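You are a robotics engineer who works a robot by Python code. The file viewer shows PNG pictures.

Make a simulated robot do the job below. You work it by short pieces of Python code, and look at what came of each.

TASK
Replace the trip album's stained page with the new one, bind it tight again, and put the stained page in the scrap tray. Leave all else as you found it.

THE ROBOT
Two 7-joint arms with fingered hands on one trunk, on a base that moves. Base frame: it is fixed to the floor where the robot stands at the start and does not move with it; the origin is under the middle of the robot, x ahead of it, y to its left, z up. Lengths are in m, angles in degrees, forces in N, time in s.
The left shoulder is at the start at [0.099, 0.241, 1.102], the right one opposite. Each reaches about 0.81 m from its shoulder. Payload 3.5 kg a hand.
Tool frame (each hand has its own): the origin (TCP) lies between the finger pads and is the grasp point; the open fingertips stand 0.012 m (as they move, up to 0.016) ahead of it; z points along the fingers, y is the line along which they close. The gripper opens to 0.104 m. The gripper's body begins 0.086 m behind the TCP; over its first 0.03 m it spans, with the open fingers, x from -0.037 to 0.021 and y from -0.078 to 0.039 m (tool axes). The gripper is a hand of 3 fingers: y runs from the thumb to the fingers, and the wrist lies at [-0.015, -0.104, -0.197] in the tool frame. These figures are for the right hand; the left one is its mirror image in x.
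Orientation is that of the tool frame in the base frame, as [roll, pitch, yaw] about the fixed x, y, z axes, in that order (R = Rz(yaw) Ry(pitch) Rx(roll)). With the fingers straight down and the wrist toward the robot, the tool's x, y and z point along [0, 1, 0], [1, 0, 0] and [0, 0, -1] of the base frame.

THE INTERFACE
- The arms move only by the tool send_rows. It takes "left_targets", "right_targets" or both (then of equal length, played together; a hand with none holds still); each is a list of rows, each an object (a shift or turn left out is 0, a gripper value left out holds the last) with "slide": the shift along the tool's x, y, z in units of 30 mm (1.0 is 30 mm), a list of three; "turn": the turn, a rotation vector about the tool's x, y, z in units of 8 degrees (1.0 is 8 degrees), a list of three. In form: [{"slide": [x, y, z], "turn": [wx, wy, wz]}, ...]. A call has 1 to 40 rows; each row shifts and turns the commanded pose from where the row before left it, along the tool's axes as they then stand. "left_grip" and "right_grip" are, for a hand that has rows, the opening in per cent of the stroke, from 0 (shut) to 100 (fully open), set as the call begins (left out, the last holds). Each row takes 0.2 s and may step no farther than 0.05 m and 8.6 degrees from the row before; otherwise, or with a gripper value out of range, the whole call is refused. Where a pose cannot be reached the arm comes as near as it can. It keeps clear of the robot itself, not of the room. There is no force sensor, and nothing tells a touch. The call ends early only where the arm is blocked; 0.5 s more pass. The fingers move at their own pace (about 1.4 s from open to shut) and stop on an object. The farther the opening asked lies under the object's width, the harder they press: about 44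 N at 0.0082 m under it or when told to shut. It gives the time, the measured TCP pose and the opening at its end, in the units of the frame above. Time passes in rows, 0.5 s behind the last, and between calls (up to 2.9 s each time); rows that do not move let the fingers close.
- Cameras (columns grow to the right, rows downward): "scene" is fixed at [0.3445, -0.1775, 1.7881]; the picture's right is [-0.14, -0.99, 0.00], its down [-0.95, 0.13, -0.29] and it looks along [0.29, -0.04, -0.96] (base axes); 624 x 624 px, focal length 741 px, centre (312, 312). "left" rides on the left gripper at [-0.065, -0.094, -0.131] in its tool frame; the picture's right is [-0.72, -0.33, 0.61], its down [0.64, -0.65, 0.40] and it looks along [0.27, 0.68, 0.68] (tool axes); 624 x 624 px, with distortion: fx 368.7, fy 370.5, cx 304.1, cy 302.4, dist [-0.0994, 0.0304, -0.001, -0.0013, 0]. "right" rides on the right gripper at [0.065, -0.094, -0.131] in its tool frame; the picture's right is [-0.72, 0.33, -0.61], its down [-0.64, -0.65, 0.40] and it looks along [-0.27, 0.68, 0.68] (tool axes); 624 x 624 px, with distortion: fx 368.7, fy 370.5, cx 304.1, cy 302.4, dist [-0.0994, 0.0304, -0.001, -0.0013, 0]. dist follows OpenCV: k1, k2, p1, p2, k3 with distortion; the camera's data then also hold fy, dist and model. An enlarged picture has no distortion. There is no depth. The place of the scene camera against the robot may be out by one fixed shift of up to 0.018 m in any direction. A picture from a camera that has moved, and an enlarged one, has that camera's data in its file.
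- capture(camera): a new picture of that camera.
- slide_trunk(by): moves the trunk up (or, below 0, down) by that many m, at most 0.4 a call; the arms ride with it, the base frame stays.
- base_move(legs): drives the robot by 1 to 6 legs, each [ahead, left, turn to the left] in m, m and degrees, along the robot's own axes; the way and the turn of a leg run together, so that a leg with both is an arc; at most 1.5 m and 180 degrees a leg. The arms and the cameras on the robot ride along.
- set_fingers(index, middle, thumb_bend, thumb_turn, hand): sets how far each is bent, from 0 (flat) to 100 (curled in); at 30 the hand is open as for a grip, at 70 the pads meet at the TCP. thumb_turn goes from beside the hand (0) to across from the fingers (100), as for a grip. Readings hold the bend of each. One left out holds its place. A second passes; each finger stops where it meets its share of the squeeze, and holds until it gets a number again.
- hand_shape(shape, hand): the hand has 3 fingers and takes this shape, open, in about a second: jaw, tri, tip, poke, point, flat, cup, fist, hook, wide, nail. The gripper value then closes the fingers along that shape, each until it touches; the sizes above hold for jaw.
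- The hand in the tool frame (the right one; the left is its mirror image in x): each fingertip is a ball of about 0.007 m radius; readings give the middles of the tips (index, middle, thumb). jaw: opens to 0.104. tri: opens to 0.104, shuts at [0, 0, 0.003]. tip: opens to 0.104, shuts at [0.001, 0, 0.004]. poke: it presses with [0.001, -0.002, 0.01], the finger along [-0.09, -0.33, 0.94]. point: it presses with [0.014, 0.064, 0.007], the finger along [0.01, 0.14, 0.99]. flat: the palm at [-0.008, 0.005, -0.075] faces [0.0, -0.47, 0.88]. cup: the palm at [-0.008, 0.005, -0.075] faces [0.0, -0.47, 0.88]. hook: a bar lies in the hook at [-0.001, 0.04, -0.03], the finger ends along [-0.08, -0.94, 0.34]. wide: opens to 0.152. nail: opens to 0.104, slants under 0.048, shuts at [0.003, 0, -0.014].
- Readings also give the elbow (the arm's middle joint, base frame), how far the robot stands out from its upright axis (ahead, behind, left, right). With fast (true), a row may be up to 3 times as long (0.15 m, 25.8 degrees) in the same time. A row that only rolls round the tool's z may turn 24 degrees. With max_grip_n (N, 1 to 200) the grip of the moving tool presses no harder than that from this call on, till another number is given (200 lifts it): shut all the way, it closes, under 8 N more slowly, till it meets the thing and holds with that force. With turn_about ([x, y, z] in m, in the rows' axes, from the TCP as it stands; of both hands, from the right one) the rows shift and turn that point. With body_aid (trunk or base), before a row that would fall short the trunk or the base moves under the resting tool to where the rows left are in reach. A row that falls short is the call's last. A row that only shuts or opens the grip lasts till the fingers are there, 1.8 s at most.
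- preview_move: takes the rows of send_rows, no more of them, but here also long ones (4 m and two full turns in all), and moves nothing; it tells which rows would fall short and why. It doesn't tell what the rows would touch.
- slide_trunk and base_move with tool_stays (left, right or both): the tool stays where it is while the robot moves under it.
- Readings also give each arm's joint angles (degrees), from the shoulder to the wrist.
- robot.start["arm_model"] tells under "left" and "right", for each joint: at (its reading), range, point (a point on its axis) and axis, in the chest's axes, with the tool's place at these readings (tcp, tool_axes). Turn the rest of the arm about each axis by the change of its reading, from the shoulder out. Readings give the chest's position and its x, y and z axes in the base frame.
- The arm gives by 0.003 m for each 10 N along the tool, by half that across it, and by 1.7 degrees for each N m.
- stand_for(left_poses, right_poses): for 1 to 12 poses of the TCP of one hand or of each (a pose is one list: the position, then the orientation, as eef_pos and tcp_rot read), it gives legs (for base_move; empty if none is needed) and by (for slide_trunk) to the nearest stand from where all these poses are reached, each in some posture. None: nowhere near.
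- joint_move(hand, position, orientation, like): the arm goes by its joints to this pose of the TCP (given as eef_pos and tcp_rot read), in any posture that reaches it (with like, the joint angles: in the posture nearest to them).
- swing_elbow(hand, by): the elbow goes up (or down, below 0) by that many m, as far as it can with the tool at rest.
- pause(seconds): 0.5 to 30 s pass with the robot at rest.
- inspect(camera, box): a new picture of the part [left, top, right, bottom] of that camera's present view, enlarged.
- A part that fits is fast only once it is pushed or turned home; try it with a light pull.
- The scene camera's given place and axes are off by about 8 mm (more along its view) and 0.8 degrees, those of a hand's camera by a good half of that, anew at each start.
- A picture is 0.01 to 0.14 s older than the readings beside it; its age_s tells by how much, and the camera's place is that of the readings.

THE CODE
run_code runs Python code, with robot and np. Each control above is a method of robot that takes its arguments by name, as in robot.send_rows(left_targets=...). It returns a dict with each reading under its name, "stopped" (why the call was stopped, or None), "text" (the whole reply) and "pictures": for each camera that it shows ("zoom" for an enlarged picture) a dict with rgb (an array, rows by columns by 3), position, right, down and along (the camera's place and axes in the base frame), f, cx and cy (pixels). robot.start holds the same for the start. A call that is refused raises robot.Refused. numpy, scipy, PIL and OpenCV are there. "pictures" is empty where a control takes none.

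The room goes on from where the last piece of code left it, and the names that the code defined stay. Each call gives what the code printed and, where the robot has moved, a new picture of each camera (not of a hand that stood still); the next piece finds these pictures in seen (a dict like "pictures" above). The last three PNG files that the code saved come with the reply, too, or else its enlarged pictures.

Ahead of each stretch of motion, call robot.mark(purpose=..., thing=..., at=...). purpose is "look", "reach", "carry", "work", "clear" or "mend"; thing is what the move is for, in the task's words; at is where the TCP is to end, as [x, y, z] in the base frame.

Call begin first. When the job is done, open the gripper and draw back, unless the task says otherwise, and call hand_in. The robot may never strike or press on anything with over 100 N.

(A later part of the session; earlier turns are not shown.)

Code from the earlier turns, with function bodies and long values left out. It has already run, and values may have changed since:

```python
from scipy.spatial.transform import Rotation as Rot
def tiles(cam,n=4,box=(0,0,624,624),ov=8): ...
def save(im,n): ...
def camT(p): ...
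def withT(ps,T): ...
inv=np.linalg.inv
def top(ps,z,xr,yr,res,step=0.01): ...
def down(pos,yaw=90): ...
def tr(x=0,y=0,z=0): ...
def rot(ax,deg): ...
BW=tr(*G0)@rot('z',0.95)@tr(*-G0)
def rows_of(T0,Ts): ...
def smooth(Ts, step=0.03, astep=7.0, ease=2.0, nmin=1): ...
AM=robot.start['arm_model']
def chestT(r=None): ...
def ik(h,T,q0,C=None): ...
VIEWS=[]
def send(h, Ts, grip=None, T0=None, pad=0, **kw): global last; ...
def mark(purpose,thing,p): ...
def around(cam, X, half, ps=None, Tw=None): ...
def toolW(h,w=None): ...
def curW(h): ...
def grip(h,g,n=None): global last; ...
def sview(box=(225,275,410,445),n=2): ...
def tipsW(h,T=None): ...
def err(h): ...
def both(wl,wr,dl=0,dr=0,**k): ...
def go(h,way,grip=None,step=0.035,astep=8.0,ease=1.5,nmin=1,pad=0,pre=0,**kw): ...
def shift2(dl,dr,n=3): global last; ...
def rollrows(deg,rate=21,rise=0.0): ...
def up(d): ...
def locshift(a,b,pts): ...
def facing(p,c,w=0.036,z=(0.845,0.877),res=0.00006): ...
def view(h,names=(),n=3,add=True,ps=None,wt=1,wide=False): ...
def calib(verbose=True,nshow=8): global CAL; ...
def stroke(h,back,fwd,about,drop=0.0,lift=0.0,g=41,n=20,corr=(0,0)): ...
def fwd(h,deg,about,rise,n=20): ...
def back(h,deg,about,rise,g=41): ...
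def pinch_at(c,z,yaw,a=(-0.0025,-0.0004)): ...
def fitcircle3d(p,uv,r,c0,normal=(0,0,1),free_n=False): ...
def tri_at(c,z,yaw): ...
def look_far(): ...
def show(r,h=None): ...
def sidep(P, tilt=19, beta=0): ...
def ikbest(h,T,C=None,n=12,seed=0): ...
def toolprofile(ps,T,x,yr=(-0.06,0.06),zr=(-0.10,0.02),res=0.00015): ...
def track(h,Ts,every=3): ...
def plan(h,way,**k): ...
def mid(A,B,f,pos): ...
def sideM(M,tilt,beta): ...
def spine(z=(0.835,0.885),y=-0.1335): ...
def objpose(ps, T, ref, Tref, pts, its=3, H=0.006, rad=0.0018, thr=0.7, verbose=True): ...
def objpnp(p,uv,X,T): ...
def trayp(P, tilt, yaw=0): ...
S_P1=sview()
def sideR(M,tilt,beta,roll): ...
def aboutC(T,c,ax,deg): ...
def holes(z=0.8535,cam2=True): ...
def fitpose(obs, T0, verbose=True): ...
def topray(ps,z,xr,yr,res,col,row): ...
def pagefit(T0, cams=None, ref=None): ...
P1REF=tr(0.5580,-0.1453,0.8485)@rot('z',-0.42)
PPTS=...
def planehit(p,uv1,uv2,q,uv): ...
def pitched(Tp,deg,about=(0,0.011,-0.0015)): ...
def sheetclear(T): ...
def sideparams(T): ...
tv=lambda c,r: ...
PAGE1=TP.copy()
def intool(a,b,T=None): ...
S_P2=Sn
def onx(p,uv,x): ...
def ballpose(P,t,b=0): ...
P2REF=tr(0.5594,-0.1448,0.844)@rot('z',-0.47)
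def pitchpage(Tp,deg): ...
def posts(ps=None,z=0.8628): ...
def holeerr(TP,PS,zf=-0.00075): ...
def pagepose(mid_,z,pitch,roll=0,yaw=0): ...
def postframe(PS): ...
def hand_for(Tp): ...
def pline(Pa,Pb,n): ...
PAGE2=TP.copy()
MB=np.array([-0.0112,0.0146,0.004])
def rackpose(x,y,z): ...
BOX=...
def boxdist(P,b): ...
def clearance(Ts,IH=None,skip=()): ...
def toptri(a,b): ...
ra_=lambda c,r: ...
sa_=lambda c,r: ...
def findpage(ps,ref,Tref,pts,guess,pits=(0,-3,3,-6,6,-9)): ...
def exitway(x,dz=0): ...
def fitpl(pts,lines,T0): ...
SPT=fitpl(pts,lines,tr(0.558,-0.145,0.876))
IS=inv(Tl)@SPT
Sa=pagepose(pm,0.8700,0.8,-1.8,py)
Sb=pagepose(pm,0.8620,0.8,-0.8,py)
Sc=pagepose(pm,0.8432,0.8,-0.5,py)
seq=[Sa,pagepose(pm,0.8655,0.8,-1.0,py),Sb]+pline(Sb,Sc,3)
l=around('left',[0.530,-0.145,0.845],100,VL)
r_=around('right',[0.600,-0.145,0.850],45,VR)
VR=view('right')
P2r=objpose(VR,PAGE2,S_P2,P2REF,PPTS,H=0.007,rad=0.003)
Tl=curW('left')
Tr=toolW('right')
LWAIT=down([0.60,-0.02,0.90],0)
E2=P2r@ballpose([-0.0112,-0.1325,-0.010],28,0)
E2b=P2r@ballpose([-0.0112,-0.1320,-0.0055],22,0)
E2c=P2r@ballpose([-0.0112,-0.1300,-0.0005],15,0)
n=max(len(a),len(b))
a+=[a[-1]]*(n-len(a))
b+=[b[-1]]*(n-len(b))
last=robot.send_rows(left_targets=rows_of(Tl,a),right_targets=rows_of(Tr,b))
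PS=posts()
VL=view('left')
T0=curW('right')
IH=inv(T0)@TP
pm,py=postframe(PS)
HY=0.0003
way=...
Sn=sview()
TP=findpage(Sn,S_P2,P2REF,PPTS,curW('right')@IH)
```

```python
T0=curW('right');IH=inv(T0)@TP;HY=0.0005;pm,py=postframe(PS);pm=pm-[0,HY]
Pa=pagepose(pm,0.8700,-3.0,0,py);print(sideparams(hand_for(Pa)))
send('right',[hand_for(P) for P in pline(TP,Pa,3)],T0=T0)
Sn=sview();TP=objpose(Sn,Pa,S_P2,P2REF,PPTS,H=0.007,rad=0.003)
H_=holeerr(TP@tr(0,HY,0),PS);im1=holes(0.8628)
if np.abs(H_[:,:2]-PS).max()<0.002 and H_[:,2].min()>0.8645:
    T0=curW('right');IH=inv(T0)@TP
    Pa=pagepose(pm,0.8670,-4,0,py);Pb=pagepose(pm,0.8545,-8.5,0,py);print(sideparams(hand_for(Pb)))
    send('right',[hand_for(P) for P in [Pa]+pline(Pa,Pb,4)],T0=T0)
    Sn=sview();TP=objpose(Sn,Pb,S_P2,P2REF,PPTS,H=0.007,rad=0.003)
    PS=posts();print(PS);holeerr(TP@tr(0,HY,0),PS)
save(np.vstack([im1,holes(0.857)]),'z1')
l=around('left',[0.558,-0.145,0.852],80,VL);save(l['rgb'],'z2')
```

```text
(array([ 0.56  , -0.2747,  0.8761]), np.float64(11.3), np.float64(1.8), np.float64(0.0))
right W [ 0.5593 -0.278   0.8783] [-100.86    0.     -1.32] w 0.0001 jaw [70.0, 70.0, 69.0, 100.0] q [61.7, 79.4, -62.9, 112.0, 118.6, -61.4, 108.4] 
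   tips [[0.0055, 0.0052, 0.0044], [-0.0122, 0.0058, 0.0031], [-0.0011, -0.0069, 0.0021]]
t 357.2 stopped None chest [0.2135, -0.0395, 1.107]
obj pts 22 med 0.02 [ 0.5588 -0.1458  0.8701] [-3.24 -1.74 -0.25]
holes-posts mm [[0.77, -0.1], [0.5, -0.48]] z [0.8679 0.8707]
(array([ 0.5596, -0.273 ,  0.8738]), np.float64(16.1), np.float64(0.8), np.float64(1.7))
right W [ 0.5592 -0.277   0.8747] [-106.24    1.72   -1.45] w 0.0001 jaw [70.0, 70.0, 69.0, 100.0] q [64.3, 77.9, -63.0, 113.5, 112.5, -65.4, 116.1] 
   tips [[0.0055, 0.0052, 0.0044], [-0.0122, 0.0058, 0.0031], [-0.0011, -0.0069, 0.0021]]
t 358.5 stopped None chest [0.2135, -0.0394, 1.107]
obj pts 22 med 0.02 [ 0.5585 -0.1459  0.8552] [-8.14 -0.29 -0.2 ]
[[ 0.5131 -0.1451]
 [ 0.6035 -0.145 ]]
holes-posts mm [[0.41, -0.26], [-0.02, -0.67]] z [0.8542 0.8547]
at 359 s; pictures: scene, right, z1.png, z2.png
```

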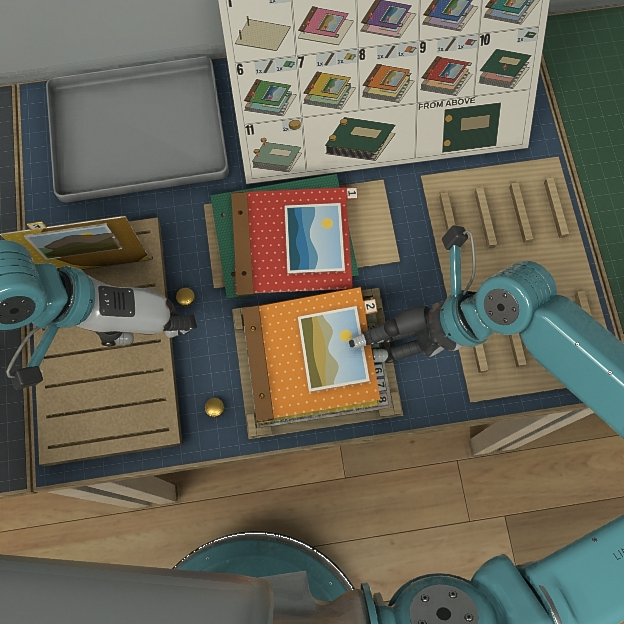

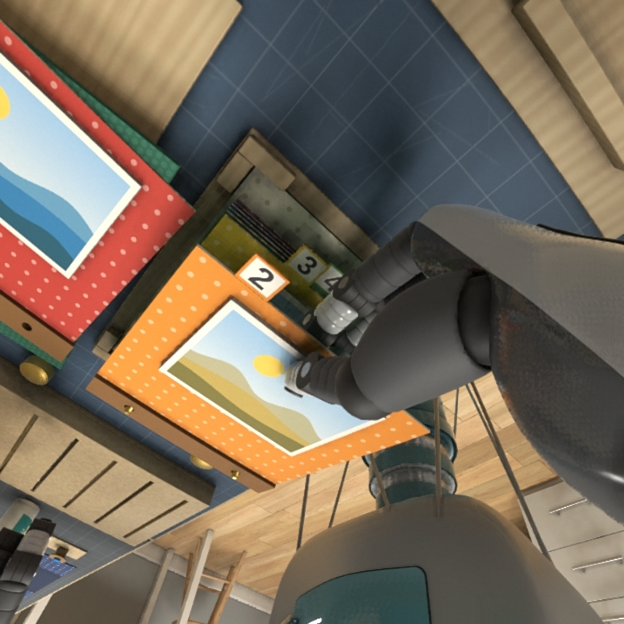

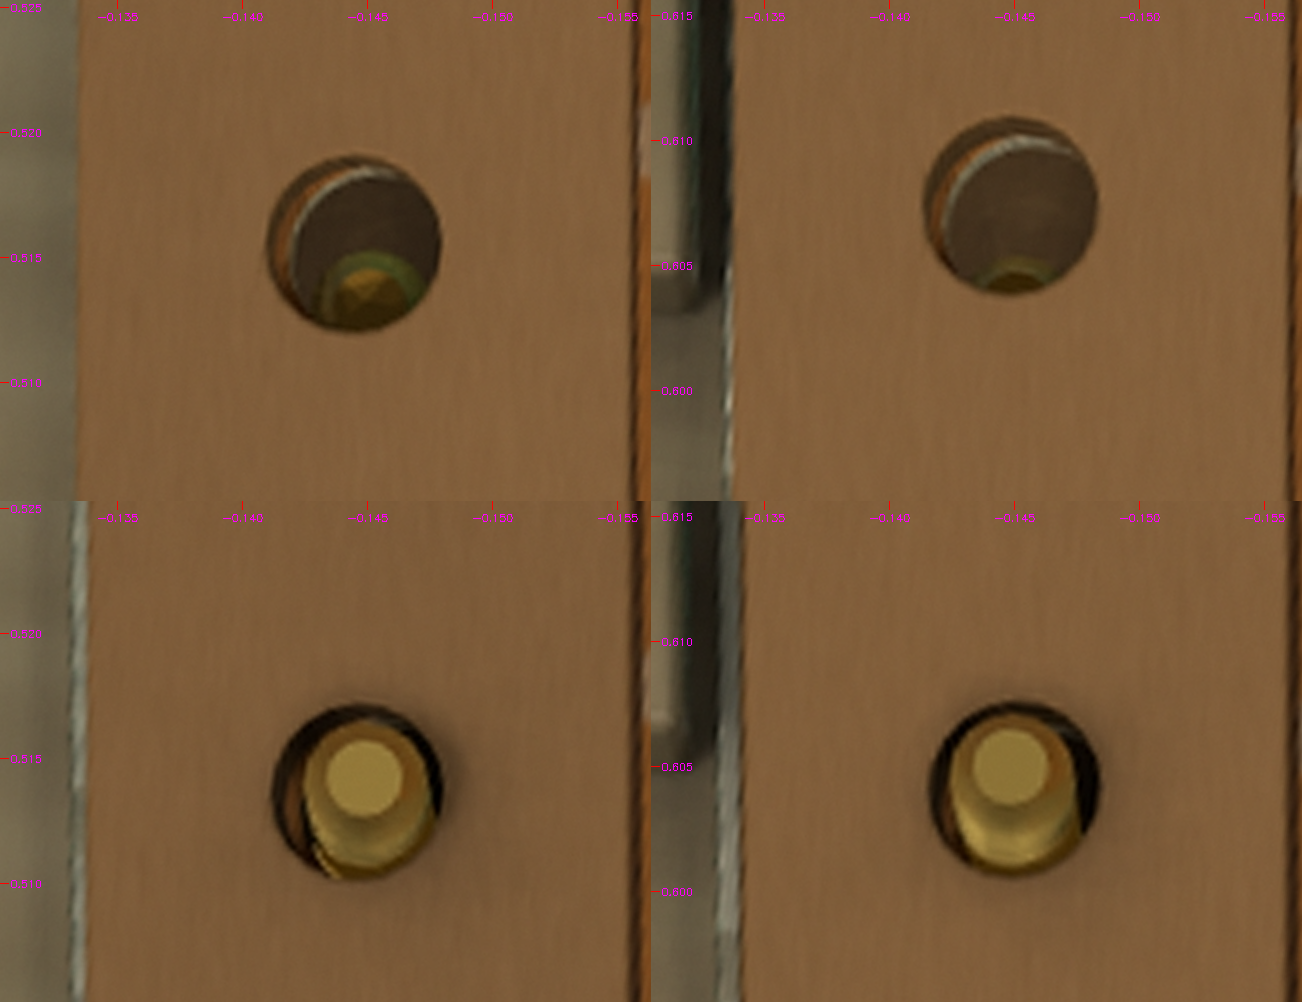

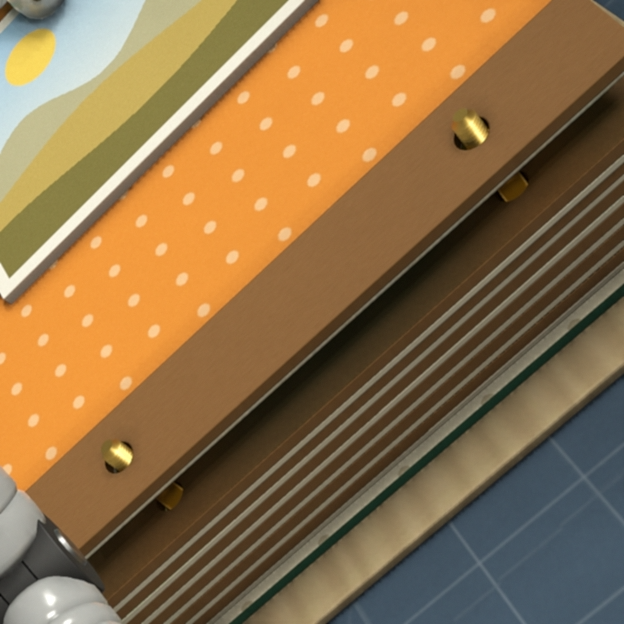

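```python
T0=curW('right');IH=inv(T0)@TP;pm,py=postframe(PS);pm=pm-[0,HY]
Pb=pagepose(pm,0.8458,-12.3,0,py);print(sideparams(hand_for(Pb)))
send('right',[hand_for(P) for P in pline(TP,Pb,3)],T0=T0)
mark('clear','orange page',ballpose([0.552,-0.322,0.852],38,0))
grip('right',14)
Sn=sview()
TP=objpose(Sn,pagepose(pm,0.8455,-10.2,0,py),S_P2,P2REF,PPTS,H=0.007,rad=0.003)
Sp=sview((190,160,420,330),2)
PAGE1=objpose(Sp,PAGE1,S_P1,P1REF,PPTS,H=0.007,rad=0.003)
T0=curW('right');b0=(T0@np.r_[MB,1])[:3];print('ball',b0)
E1=PAGE1@ballpose([0.0655-0.0087,-0.1545,-0.010],32,0);E1pre=PAGE1@ballpose([0.0655-0.0087,-0.176,-0.010],32,0)
print((E1@np.r_[MB,1])[:3],sideparams(E1),sheetclear(E1))
seg1=smooth([T0]+exitway(b0[0],0.003),0.007,5,1)
seg2=smooth([seg1[-1],ballpose([0.60,-0.338,0.85],37,1),ballpose([0.72,-0.335,0.841],34,4),E1pre],0.028,5,1.5)
b=seg1+seg2
Tl=curW('left');LG=pinch_at([0.7317,-0.1458],0.8411,-3.85,a=(-0.002,-0.0002));LH=tr(0,0,0.016)@LG
a=smooth([Tl,down([0.635,-0.10,0.90],-1.5),down([0.705,-0.142,0.886],-3.3),LH],0.022,5,2.5)
a=[Tl]*(len(b)-len(a))+a;print(len(seg1),len(b),len(a))
ra,rb=rows_of(Tl,a),rows_of(T0,b)
print(robot.preview_move(left_targets=ra,right_targets=rb)['text'].split('\n')[0])
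def joints_W(h,q):
    # points on the joint axes in the table frame
    M=np.eye(4);out=[]
    for j in range(7):
        p=np.array(AM[h]['point'][j]);ax=np.array(AM[h]['axis'][j]);out.append((inv(BW)@chestT()@M@np.r_[p,1])[:3])
        R=np.eye(4);R[:3,:3]=Rot.from_rotvec(ax*np.radians(q[j]-AM[h]['at'][j])).as_matrix();M=M@tr(*p)@R@tr(*-p)
    return np.array(out)
try:
    q,e,ea,m=ik('left',BW@LG,np.array(last['left_joint angles']));J=joints_W('left',q);print(q.round(0),e,J.round(3))
    print('forearm to parked page',boxdist(np.linspace(J[3],J[6],30),BOX['newpage']))
except Exception as e: print(e,AM['left'].keys())
save(holes(0.848),'z1')
```

```text
(array([ 0.5597, -0.2716,  0.8735]), np.float64(20.4), np.float64(0.6), np.float64(2.0))
right W [ 0.56   -0.2762  0.873 ] [-110.48    1.58   -1.45] w 0.0001 jaw [70.0, 70.0, 69.0, 100.0] q [66.3, 76.8, -62.9, 115.4, 107.5, -68.0, 121.7] 
   tips [[0.0055, 0.0052, 0.0044], [-0.0122, 0.0058, 0.0031], [-0.0011, -0.0069, 0.0021]]
t 359.4 stopped None chest [0.2135, -0.0394, 1.1071]
right W [ 0.5599 -0.2762  0.8729] [-110.43    1.6    -1.44] w 0.0158 jaw [65.0, 64.0, 64.0, 100.0] q [66.3, 76.8, -62.9, 115.4, 107.6, -67.9, 121.7] 
   tips [[0.0061, 0.0147, 0.0044], [-0.0111, 0.0139, 0.0039], [-0.0001, -0.016, 0.0037]]
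t 360.8 stopped None chest [0.2135, -0.0394, 1.107]
obj pts 22 med 0.02 [ 0.5589 -0.1451  0.8451] [-9.82 -0.09 -0.06]
obj pts 22 med 0.02 [ 0.7339 -0.1462  0.845 ] [ 0.15 -0.68 -5.82]
ball [ 0.5482 -0.2772  0.8582]
[ 0.7749 -0.3057  0.8353] (array([ 0.7866, -0.2995,  0.8481]), np.float64(31.8), np.float64(6.2), np.float64(-0.8)) 0.084
10 20 20
every row is in reach
[ 93. -19. -76.  11. 107. -69. -71.] 1.0940177956893105 [[ 0.23   0.139  1.113]
 [ 0.231  0.206  1.113]
 [ 0.315  0.175  1.099]
 [ 0.503  0.077  1.074]
 [ 0.592  0.055  1.057]
 [ 0.754 -0.042  1.038]
 [ 0.752 -0.075  0.995]]
forearm to parked page 0.03534445044210177
at 361 s; pictures: scene, right, z1.png
```

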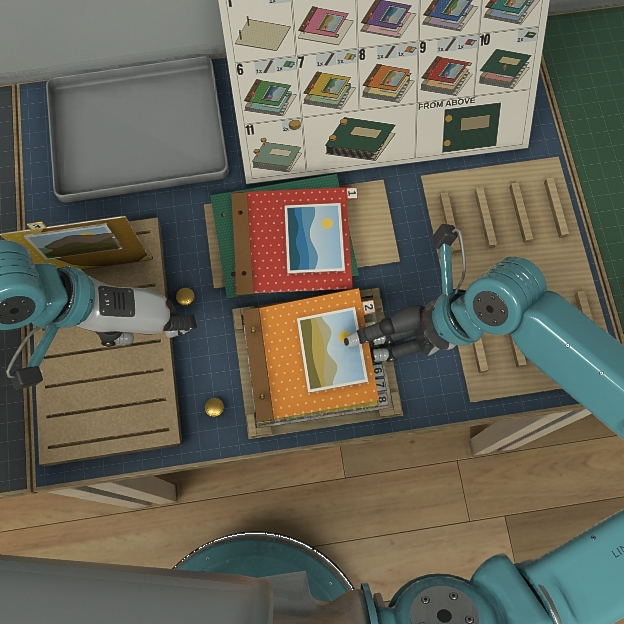

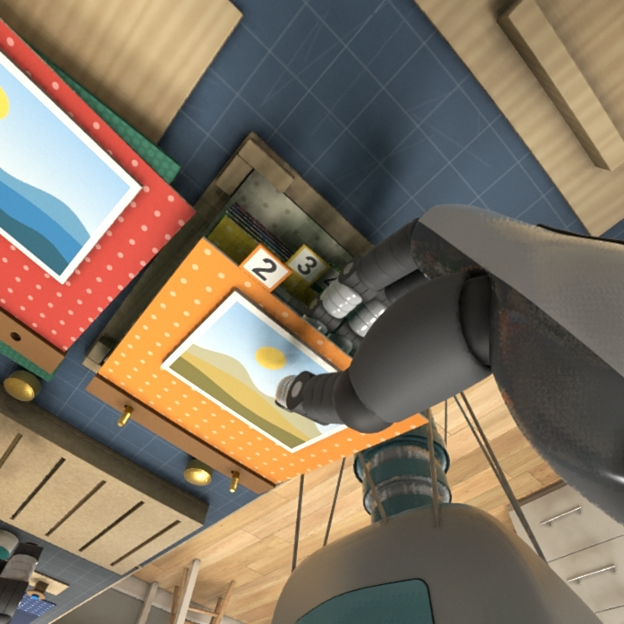

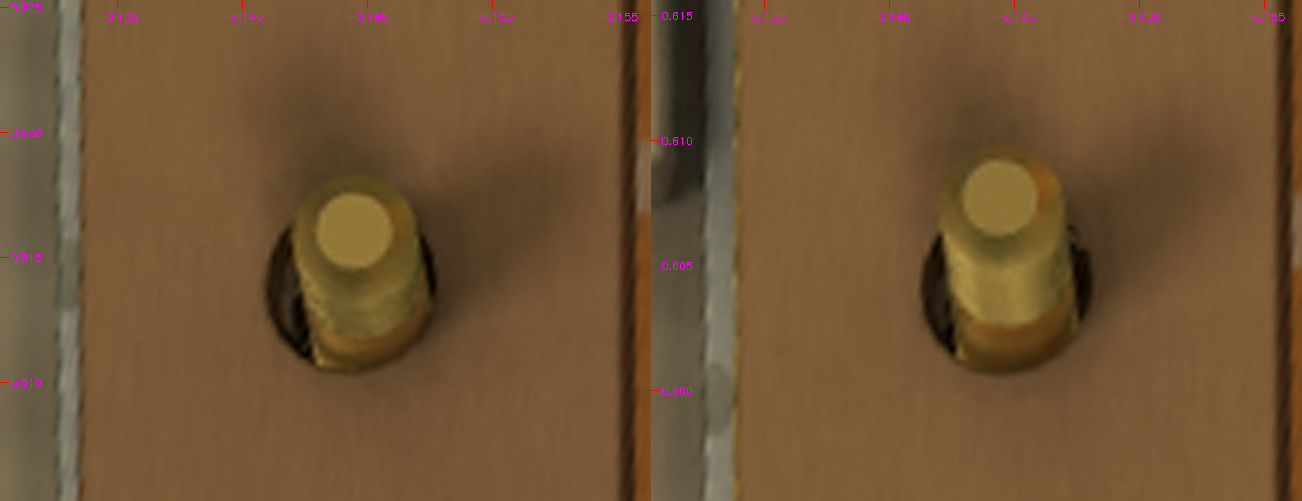

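```python
c1=np.array([0.7317,-0.1458,0.8455])
for th in (8,10):
    LG=tr(*c1)@rot('z',-3.85)@rot('y',-th)@rot('z',3.85)@tr(*-c1)@pinch_at(c1[:2],0.8414,-3.85,a=(-0.002,-0.0002))
    q,e,ea,m=ik('left',BW@LG,np.array(last['left_joint angles']));J=joints_W('left',q);print(th,q.round(0),round(e,2),m,J[3:].round(3).tolist())
    print('forearm to parked page',boxdist(np.vstack([np.linspace(J[3],J[5],30),np.linspace(J[5],J[6],5)]),((0.722,-0.015,0.81),(0.738,0.136,0.974))))
th=8;LG=tr(*c1)@rot('z',-3.85)@rot('y',-th)@rot('z',3.85)@tr(*-c1)@pinch_at(c1[:2],0.8414,-3.85,a=(-0.002,-0.0002));LH=tr(0,0,0.016)@LG
a=smooth([Tl,mid(Tl,LH,0.4,[0.635,-0.10,0.90]),mid(Tl,LH,0.85,[0.705,-0.142,0.886]),LH],0.022,5,2.5)
a=[Tl]*(len(b)-len(a))+a
ra,rb=rows_of(Tl,a),rows_of(T0,b)
print(robot.preview_move(left_targets=ra,right_targets=rb)['text'].split('\n')[0])
mark('reach','spacer on the red page',LG)
last=robot.send_rows(left_targets=ra,right_targets=rb);show(last)
VR=view('right');VL=view('left')
print((inv(LG)@toolW('left'))[:3,3],last['left_elbow'])
l=around('left',[0.7317,-0.146,0.855],70,VL);save(l['rgb'],'z2')
```

```text
8 [ 91.  -5. -81.  43.  99. -58. -56.] 0.0 18.146939969105333 [[0.523, 0.148, 1.056], [0.603, 0.1, 1.045], [0.729, -0.041, 1.039], [0.733, -0.075, 0.996]]
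forearm to parked page 0.06069876507679464
10 [ 91.  -3. -82.  47.  97. -56. -54.] 0.0 19.890070677388287 [[0.525, 0.157, 1.055], [0.602, 0.106, 1.045], [0.722, -0.041, 1.039], [0.727, -0.074, 0.995]]
forearm to parked page 0.060228250893166364
every row is in reach
left W [ 0.734  -0.1492  0.859 ] [179.62  -7.76  -4.17] w 0.0385 nail [66.0, 93.0, 45.0, 100.0] q [96.0, -4.3, -89.7, 44.3, 109.7, -55.7, -56.0] 
   tips [[-0.0015, 0.026, -0.0133], [0.009, -0.005, -0.0486], [-0.0008, -0.0274, -0.0151]]
right W [ 0.7833 -0.3218  0.8497] [-122.13   -0.13   -5.51] w 0.0157 jaw [65.0, 64.0, 64.0, 100.0] q [85.6, 35.3, -64.1, 45.1, 89.6, -86.9, 100.7] 
   tips [[0.0061, 0.0147, 0.0044], [-0.0111, 0.0139, 0.0039], [-0.0001, -0.016, 0.0037]]
t 365.2 stopped None chest [0.2133, -0.0394, 1.1074]
right pts 0 18 med 0.31 max 0.77 mrad vs guess: deg [-0.19  0.06 -0.04] mm [ 0.1 -1.6  0.2]
tool by camera [ 0.7829 -0.3231  0.8502] [-122.02    0.04   -5.46]
left pts 0 36 med 0.36 max 2.24 mrad vs guess: deg [0.06 0.01 0.13] mm [1.7 0.2 1.2]
tool by camera [ 0.7356 -0.1492  0.8603] [179.63  -7.82  -4.3 ]
[ 0.0041  0.0029 -0.0182] [0.5282, 0.1506, 1.0694]
at 365 s; pictures: scene, right, left, z2.png
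```

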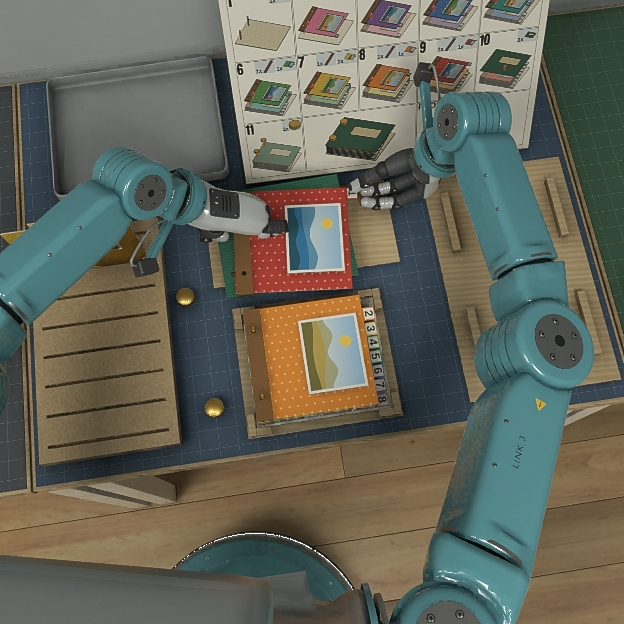

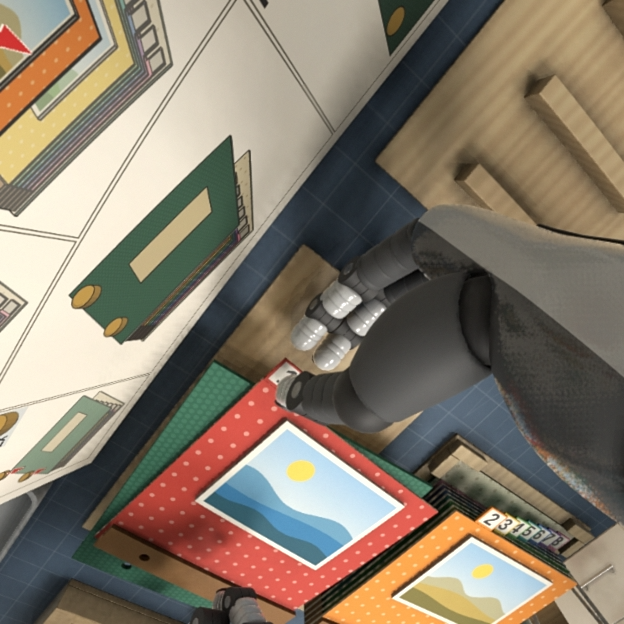

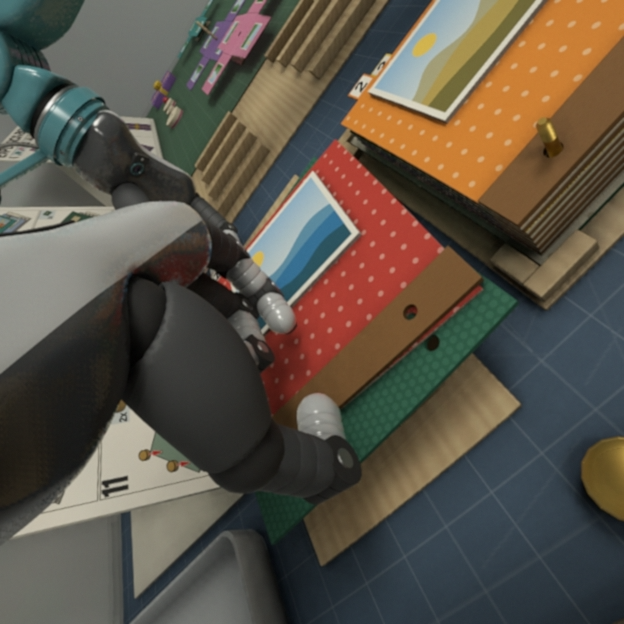

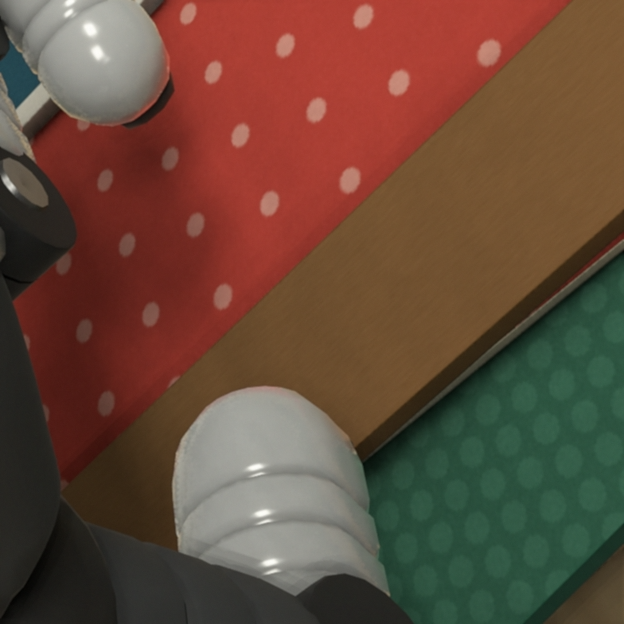

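```python
P1l=objpose(VL,PAGE1,S_P1,P1REF,PPTS,H=0.006,rad=0.003);P1r=objpose(VR,PAGE1,S_P1,P1REF,PPTS,H=0.007,rad=0.003)
zs=(P1l@np.r_[0,-0.02,0,1])[2];print('page top by left',zs)
LG2=tr(0,0,zs-0.845)@LG
go('left',[tr(0,0,0.008)@LG2,LG2],step=0.007,ease=1)
VL=view('left');e=toolW('left')[:3,3]-LG2[:3,3];print('off mm',(e*1e3).round(1))
if abs(e[2])>0.0006 or abs(e[1])>0.0015:
    go('left',[LG2],nmin=1);VL=view('left');e=toolW('left')[:3,3]-LG2[:3,3];print('off mm',(e*1e3).round(1))
l=around('left',[0.7317,-0.146,0.846],60,VL);save(l['rgb'],'z1')
```

```text
obj pts 13 med 0.09 [ 0.7339 -0.1462  0.8452] [ 0.06 -0.58 -5.87]
obj pts 21 med 0.07 [ 0.7337 -0.1463  0.8453] [ 0.13 -0.57 -5.85]
page top by left 0.8451928114052515
4 rows
left W [ 0.7319 -0.1453  0.8424] [-179.91   -8.35   -3.77] w 0.0385 nail [66.0, 93.0, 45.0, 100.0] q [94.3, -3.4, -90.5, 45.9, 107.9, -53.5, -55.1] 
   tips [[-0.0015, 0.026, -0.0133], [0.009, -0.005, -0.0486], [-0.0008, -0.0274, -0.0151]]
t 366.3 stopped None chest [0.2133, -0.0394, 1.1074]
left pts 0 32 med 0.38 max 2.27 mrad vs guess: deg [-0.04  0.14 -0.12] mm [3.1 0.3 0.4]
tool by camera [ 0.7348 -0.1448  0.8425] [-179.83   -8.19   -3.72]
off mm [0.5 1.4 0.6]
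at 366 s; pictures: scene, left, z1.png
```

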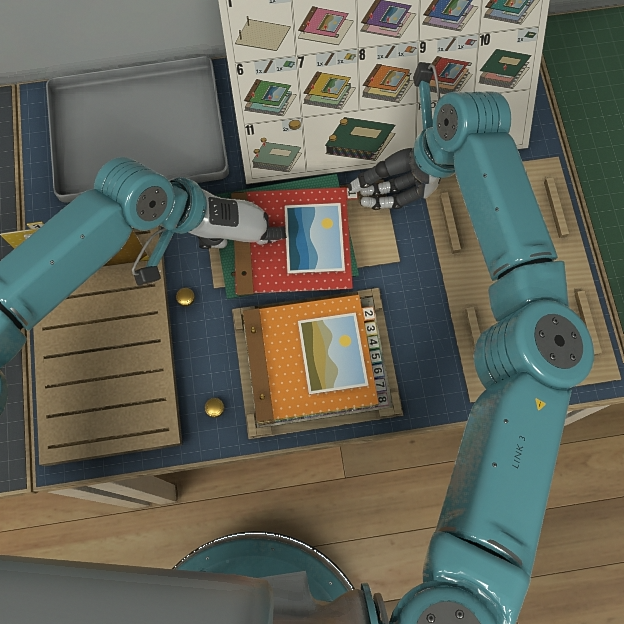

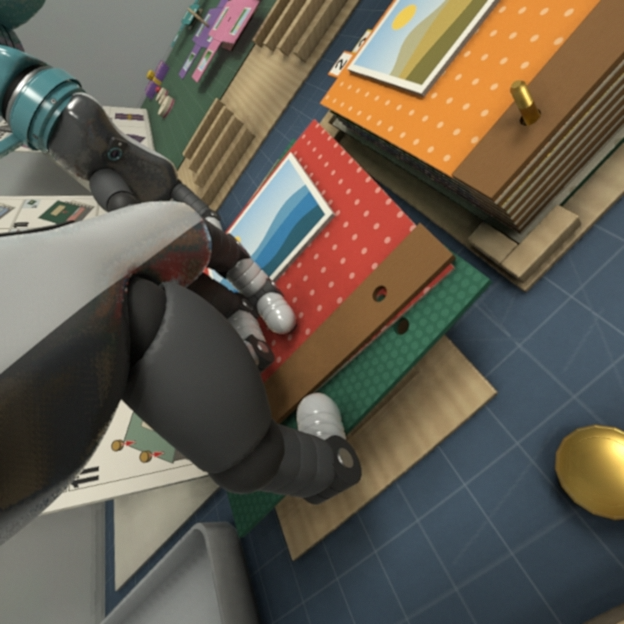

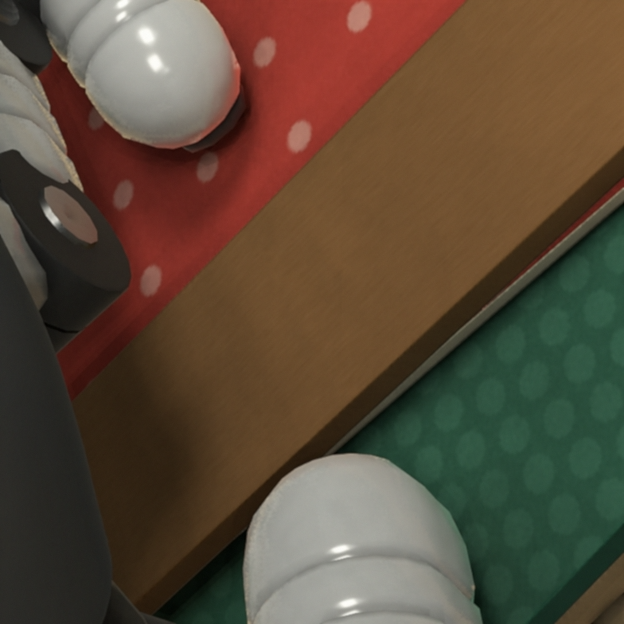

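```python
go('left',[tr(-0.0005,-0.0012,-0.001)@toolW('left')],nmin=1)
grip('left',0,5)
mark('carry','spacer on the red page',[0.60,-0.02,0.90])
Tl=curW('left')
send('left',[tr(0,0,0.004)@Tl,tr(0,0,0.011)@Tl,tr(-0.002,0,0.018)@Tl],T0=Tl)
VL=view('left')
l=around('left',[0.715,-0.146,0.86],100,VL);save(l['rgb'],'z1')
P1r=objpose(withT(tiles('right',3),camT(VR[0])),PAGE1,S_P1,P1REF,PPTS,H=0.007,rad=0.003)
```

```text
1 rows
left W [ 0.7331 -0.1446  0.8399] [-179.9    -8.26   -3.7 ] w 0.0385 nail [66.0, 93.0, 45.0, 100.0] q [94.1, -3.7, -90.5, 45.4, 107.9, -53.5, -55.3] 
   tips [[-0.0015, 0.026, -0.0133], [0.009, -0.005, -0.0486], [-0.0008, -0.0274, -0.0151]]
t 366.8 stopped None chest [0.2133, -0.0394, 1.1074]
left W [ 0.7329 -0.1446  0.8399] [-179.91   -8.24   -3.73] w 0.017 nail [73.0, 97.0, 50.0, 100.0] q [94.1, -3.7, -90.5, 45.4, 107.9, -53.5, -55.3] 
   tips [[-0.0032, 0.0145, -0.0142], [0.009, -0.0044, -0.0526], [-0.0029, -0.0171, -0.0149]]
t 368.8 stopped None chest [0.2132, -0.0394, 1.1074]
left W [ 0.7313 -0.1473  0.8579] [-179.84   -8.3    -3.62] w 0.0166 nail [73.0, 100.0, 50.0, 100.0] q [96.7, -3.0, -92.3, 47.6, 110.0, -53.4, -53.5] 
   tips [[-0.0031, 0.0148, -0.0131], [0.0088, -0.0033, -0.0571], [-0.0029, -0.0171, -0.0149]]
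t 369.8 stopped None chest [0.2132, -0.0387, 1.1087]
left pts 0 34 med 0.32 max 2.31 mrad vs guess: deg [ 0.01 -0.06  0.13] mm [1.1 0.4 0. ]
tool by camera [ 0.7326 -0.1471  0.8581] [-179.84   -8.42   -3.68]
obj pts 21 med 0.11 [ 0.7325 -0.1461  0.846 ] [ 0.24 -0.39 -4.71]
at 370 s; pictures: scene, left, z1.png
```

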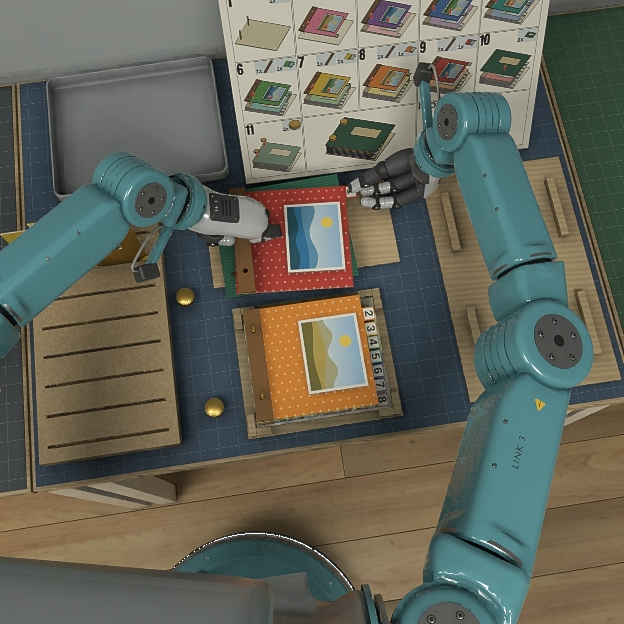

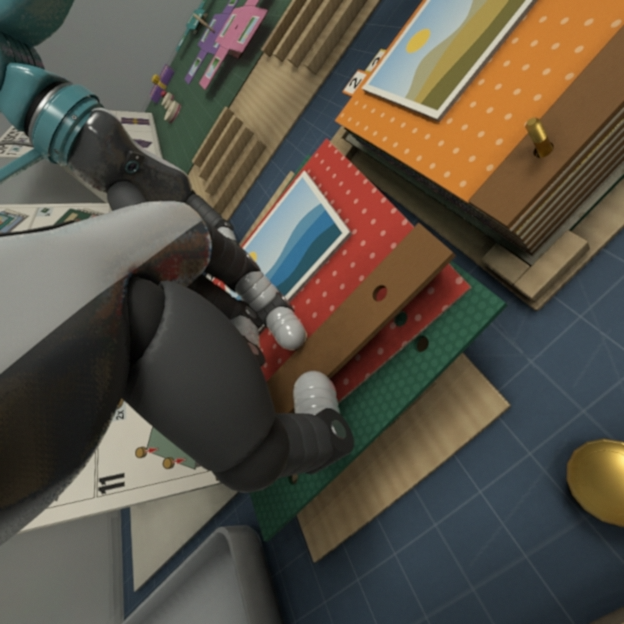

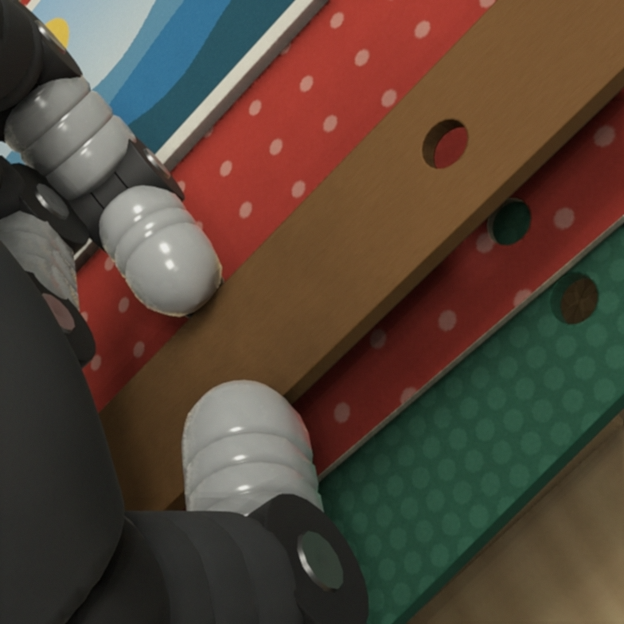

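```python
Tl=toolW('left');Tr=toolW('right',[x for x in VIEWS if x['h']=='right'][-1])
LW2=tr(0.59,-0.02,0.90)@rot('y',-8)@down([0,0,0],0)
a=smooth([Tl,mid(Tl,LW2,0.15,[0.70,-0.14,0.886]),mid(Tl,LW2,0.6,[0.63,-0.10,0.90]),LW2],0.025,5,2)
PAGE1=P1r@tr(0,0,-0.0007)
E1=PAGE1@ballpose([0.0540,-0.1550,-0.010],32,3);print((E1@np.r_[MB,1])[:3])
b=smooth([Tr,E1],0.007,4,1);n=max(len(a),len(b));b=[Tr]*(n-len(b))+b;print(len(a),len(b))
mark('reach','red page',E1)
last=robot.send_rows(left_targets=rows_of(Tl,a),right_targets=rows_of(Tr,b));show(last)
VR=view('right');Sp=sview((190,160,420,330),2)
P1s=objpose(Sp,PAGE1,S_P1,P1REF,PPTS,H=0.007,rad=0.003);P1r=objpose(VR,PAGE1,S_P1,P1REF,PPTS,H=0.007,rad=0.003)
print('tips in page frame',[(inv(P1r)@np.r_[t,1])[:3].round(4) for t in tipsW('right')])
save(top(Sp,0.845,(0.62,0.84),(-0.39,-0.10),0.00022),'z1')
```

```text
[ 0.7736 -0.305   0.8351]
11 11
left W [ 0.5881 -0.0182  0.9024] [179.89  -7.94   0.19] w 0.0163 nail [73.0, 100.0, 50.0, 100.0] q [110.2, 34.6, -102.3, 114.0, 92.7, -42.3, -13.3] 
   tips [[-0.0031, 0.0148, -0.0131], [0.0088, -0.0033, -0.0571], [-0.0008, -0.0167, -0.014]]
right W [ 0.7854 -0.3017  0.8484] [-121.75   -0.76   -7.7 ] w 0.0157 jaw [65.0, 64.0, 64.0, 100.0] q [84.0, 35.2, -63.7, 49.8, 88.8, -84.5, 106.8] 
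   tips [[0.0061, 0.0147, 0.0044], [-0.0111, 0.0139, 0.0039], [-0.0001, -0.016, 0.0037]]
t 372.4 stopped None chest [0.2129, -0.0391, 1.1097]
right pts 0 9 med 0.16 max 0.56 mrad vs guess: deg [-0.06  0.03 -0.08] mm [ 1.5 -0.2  1.2]
tool by camera [ 0.7867 -0.3018  0.8497] [-121.7    -0.71   -7.62]
obj pts 21 med 0.01 [ 0.7336 -0.1461  0.845 ] [ 0.16 -0.69 -4.76]
obj pts 19 med 0.07 [ 0.7333 -0.1461  0.8453] [ 0.08 -0.64 -4.79]
tips in page frame [array([ 0.0722, -0.155 , -0.0109]), array([ 0.055 , -0.1541, -0.01  ]), array([ 0.0667, -0.1391,  0.0155])]
at 372 s; pictures: scene, right, left, z1.png
```

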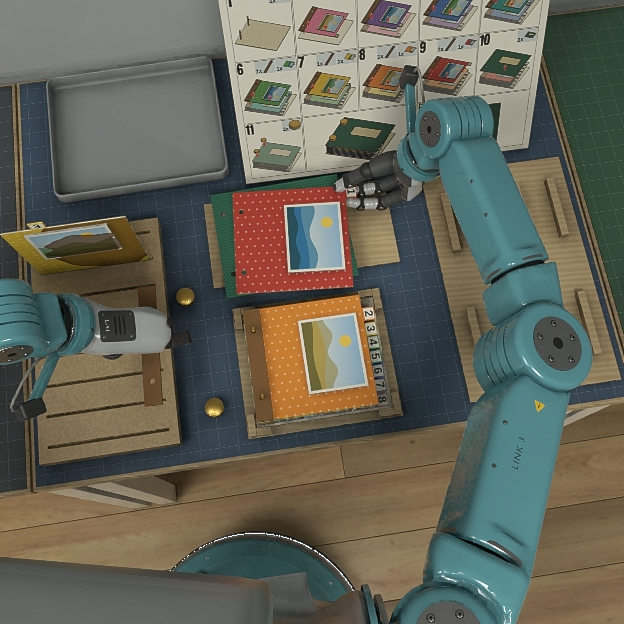

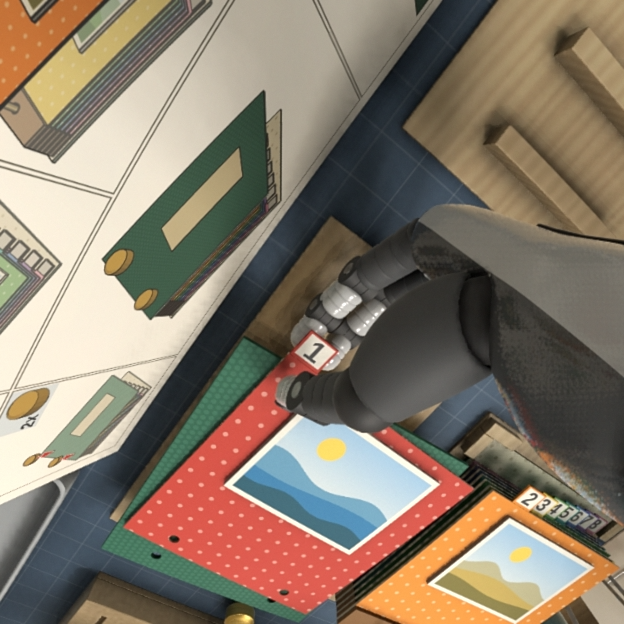

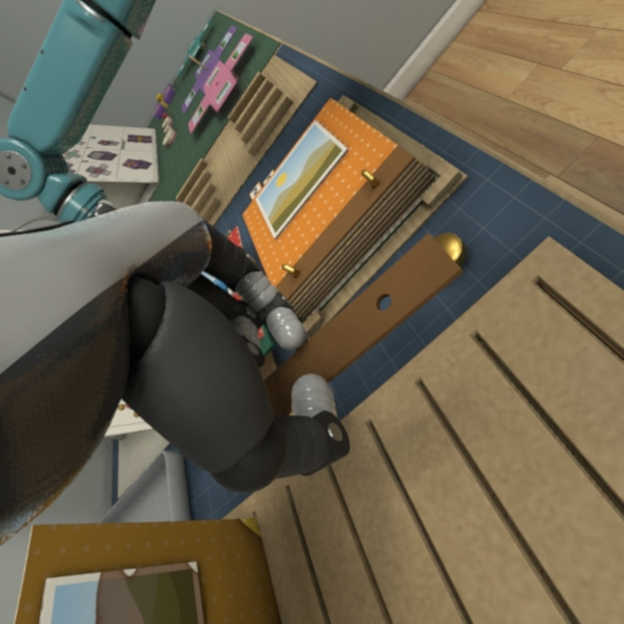

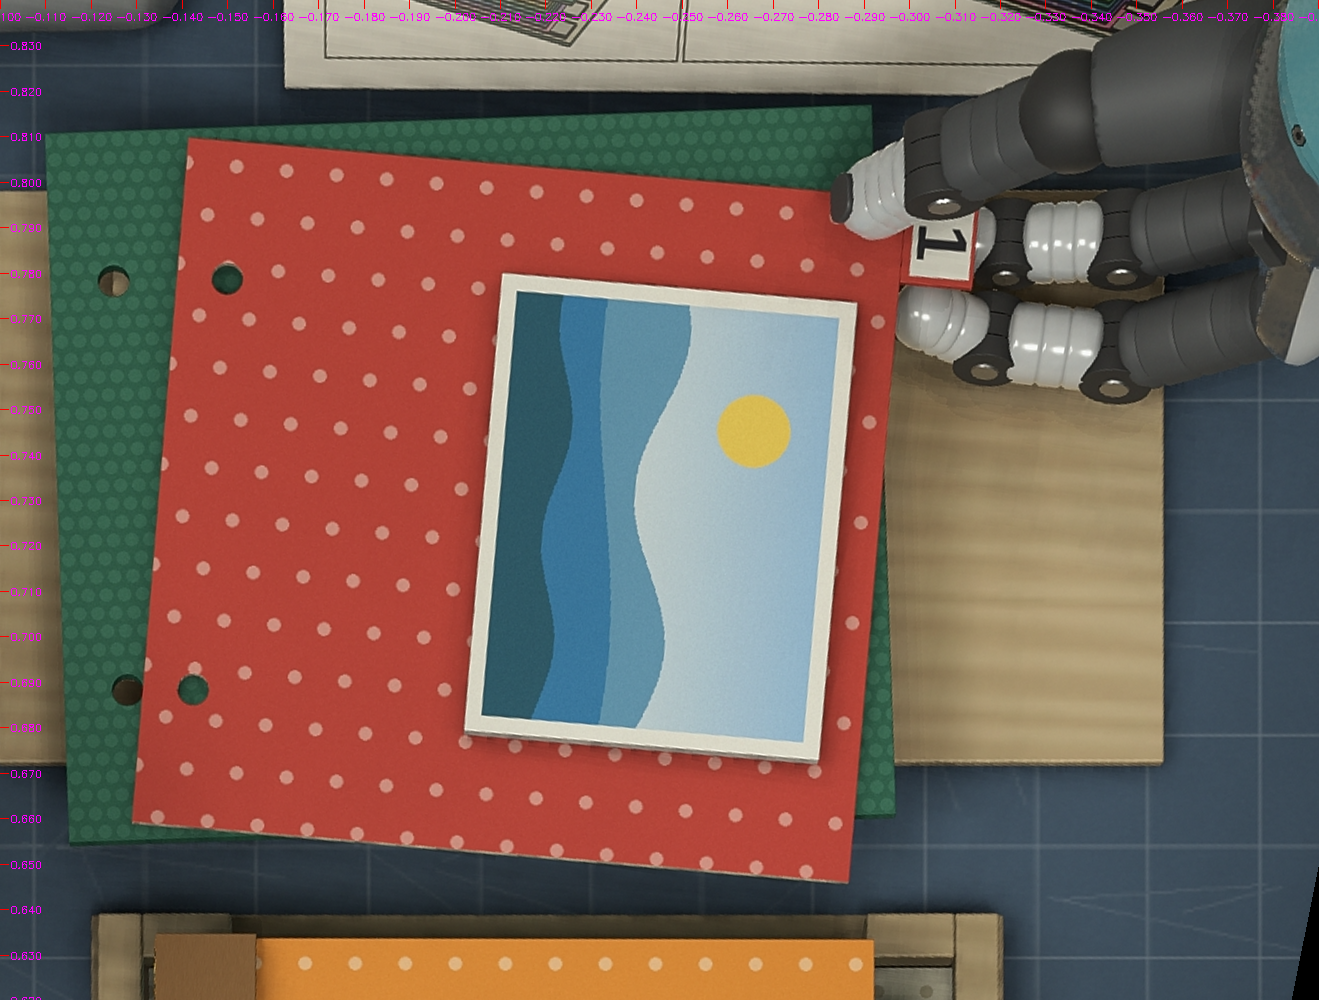

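```python
grip('right',0,9)
Tr=curW('right');P1n=pagepose([0.7355,-0.1715],0.845,0,0,-3.5)
D=tr(0.0019,-0.0254,0)@aboutC(np.eye(4),P1s[:3,3],'z',1.3)
mark('work','red page',D@Tr)
go('right',[D@Tr],step=0.007,ease=1)
grip('right',14)
VR=view('right');Sp=sview((190,160,420,330),2)
P1s=objpose(Sp,D@P1s,S_P1,P1REF,PPTS,H=0.007,rad=0.004);P1r=objpose(VR,P1s,S_P1,P1REF,PPTS,H=0.007,rad=0.003)
print('tips in page frame',[(inv(P1r)@np.r_[t,1])[:3].round(4) for t in tipsW('right')])
save(top(Sp,0.845,(0.62,0.84),(-0.39,-0.10),0.00022),'z1')
```

```text
right W [ 0.7854 -0.3017  0.8484] [-121.65   -0.75   -7.68] w 0.0 jaw [70.0, 70.0, 71.0, 100.0] q [84.0, 35.2, -63.7, 49.7, 88.9, -84.5, 106.7] 
   tips [[0.0065, 0.0076, 0.0036], [-0.0109, 0.0062, 0.0044], [-0.0003, -0.0062, 0.0028]]
t 373.9 stopped None chest [0.213, -0.0391, 1.1097]
5 rows
right W [ 0.7907 -0.3251  0.8497] [-121.78   -0.64   -6.65] w 0.0 jaw [70.0, 70.0, 71.0, 100.0] q [85.9, 33.2, -63.3, 40.4, 88.7, -86.2, 99.0] 
   tips [[0.0061, 0.0066, 0.0032], [-0.0109, 0.0062, 0.0044], [-0.0003, -0.0062, 0.0028]]
t 375.2 stopped None chest [0.213, -0.0389, 1.1097]
right W [ 0.7921 -0.3245  0.8498] [-122.     -0.69   -6.59] w 0.0149 jaw [65.0, 64.0, 64.0, 100.0] q [85.9, 33.3, -63.3, 40.6, 88.7, -86.1, 99.1] 
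   tips [[0.006, 0.0138, 0.004], [-0.0111, 0.0141, 0.0041], [0.0003, -0.0151, 0.0031]]
t 376.6 stopped None chest [0.2129, -0.0391, 1.1097]
right pts 0 14 med 0.22 max 1.46 mrad vs guess: deg [-0.09 -0.07  0.  ] mm [ 0.4 -1.3 -0.2]
tool by camera [ 0.7925 -0.3255  0.8497] [-121.9    -0.68   -6.62]
obj pts 21 med 0.01 [ 0.7388 -0.1709  0.845 ] [ 0.09 -0.09 -4.11]
obj pts 20 med 0.09 [ 0.7385 -0.1708  0.8453] [-0.01 -0.06 -4.12]
tips in page frame [array([ 0.071 , -0.1545, -0.0094]), array([ 0.0539, -0.1538, -0.0099]), array([ 0.0656, -0.1398,  0.0155])]
at 377 s; pictures: scene, right, z1.png
```

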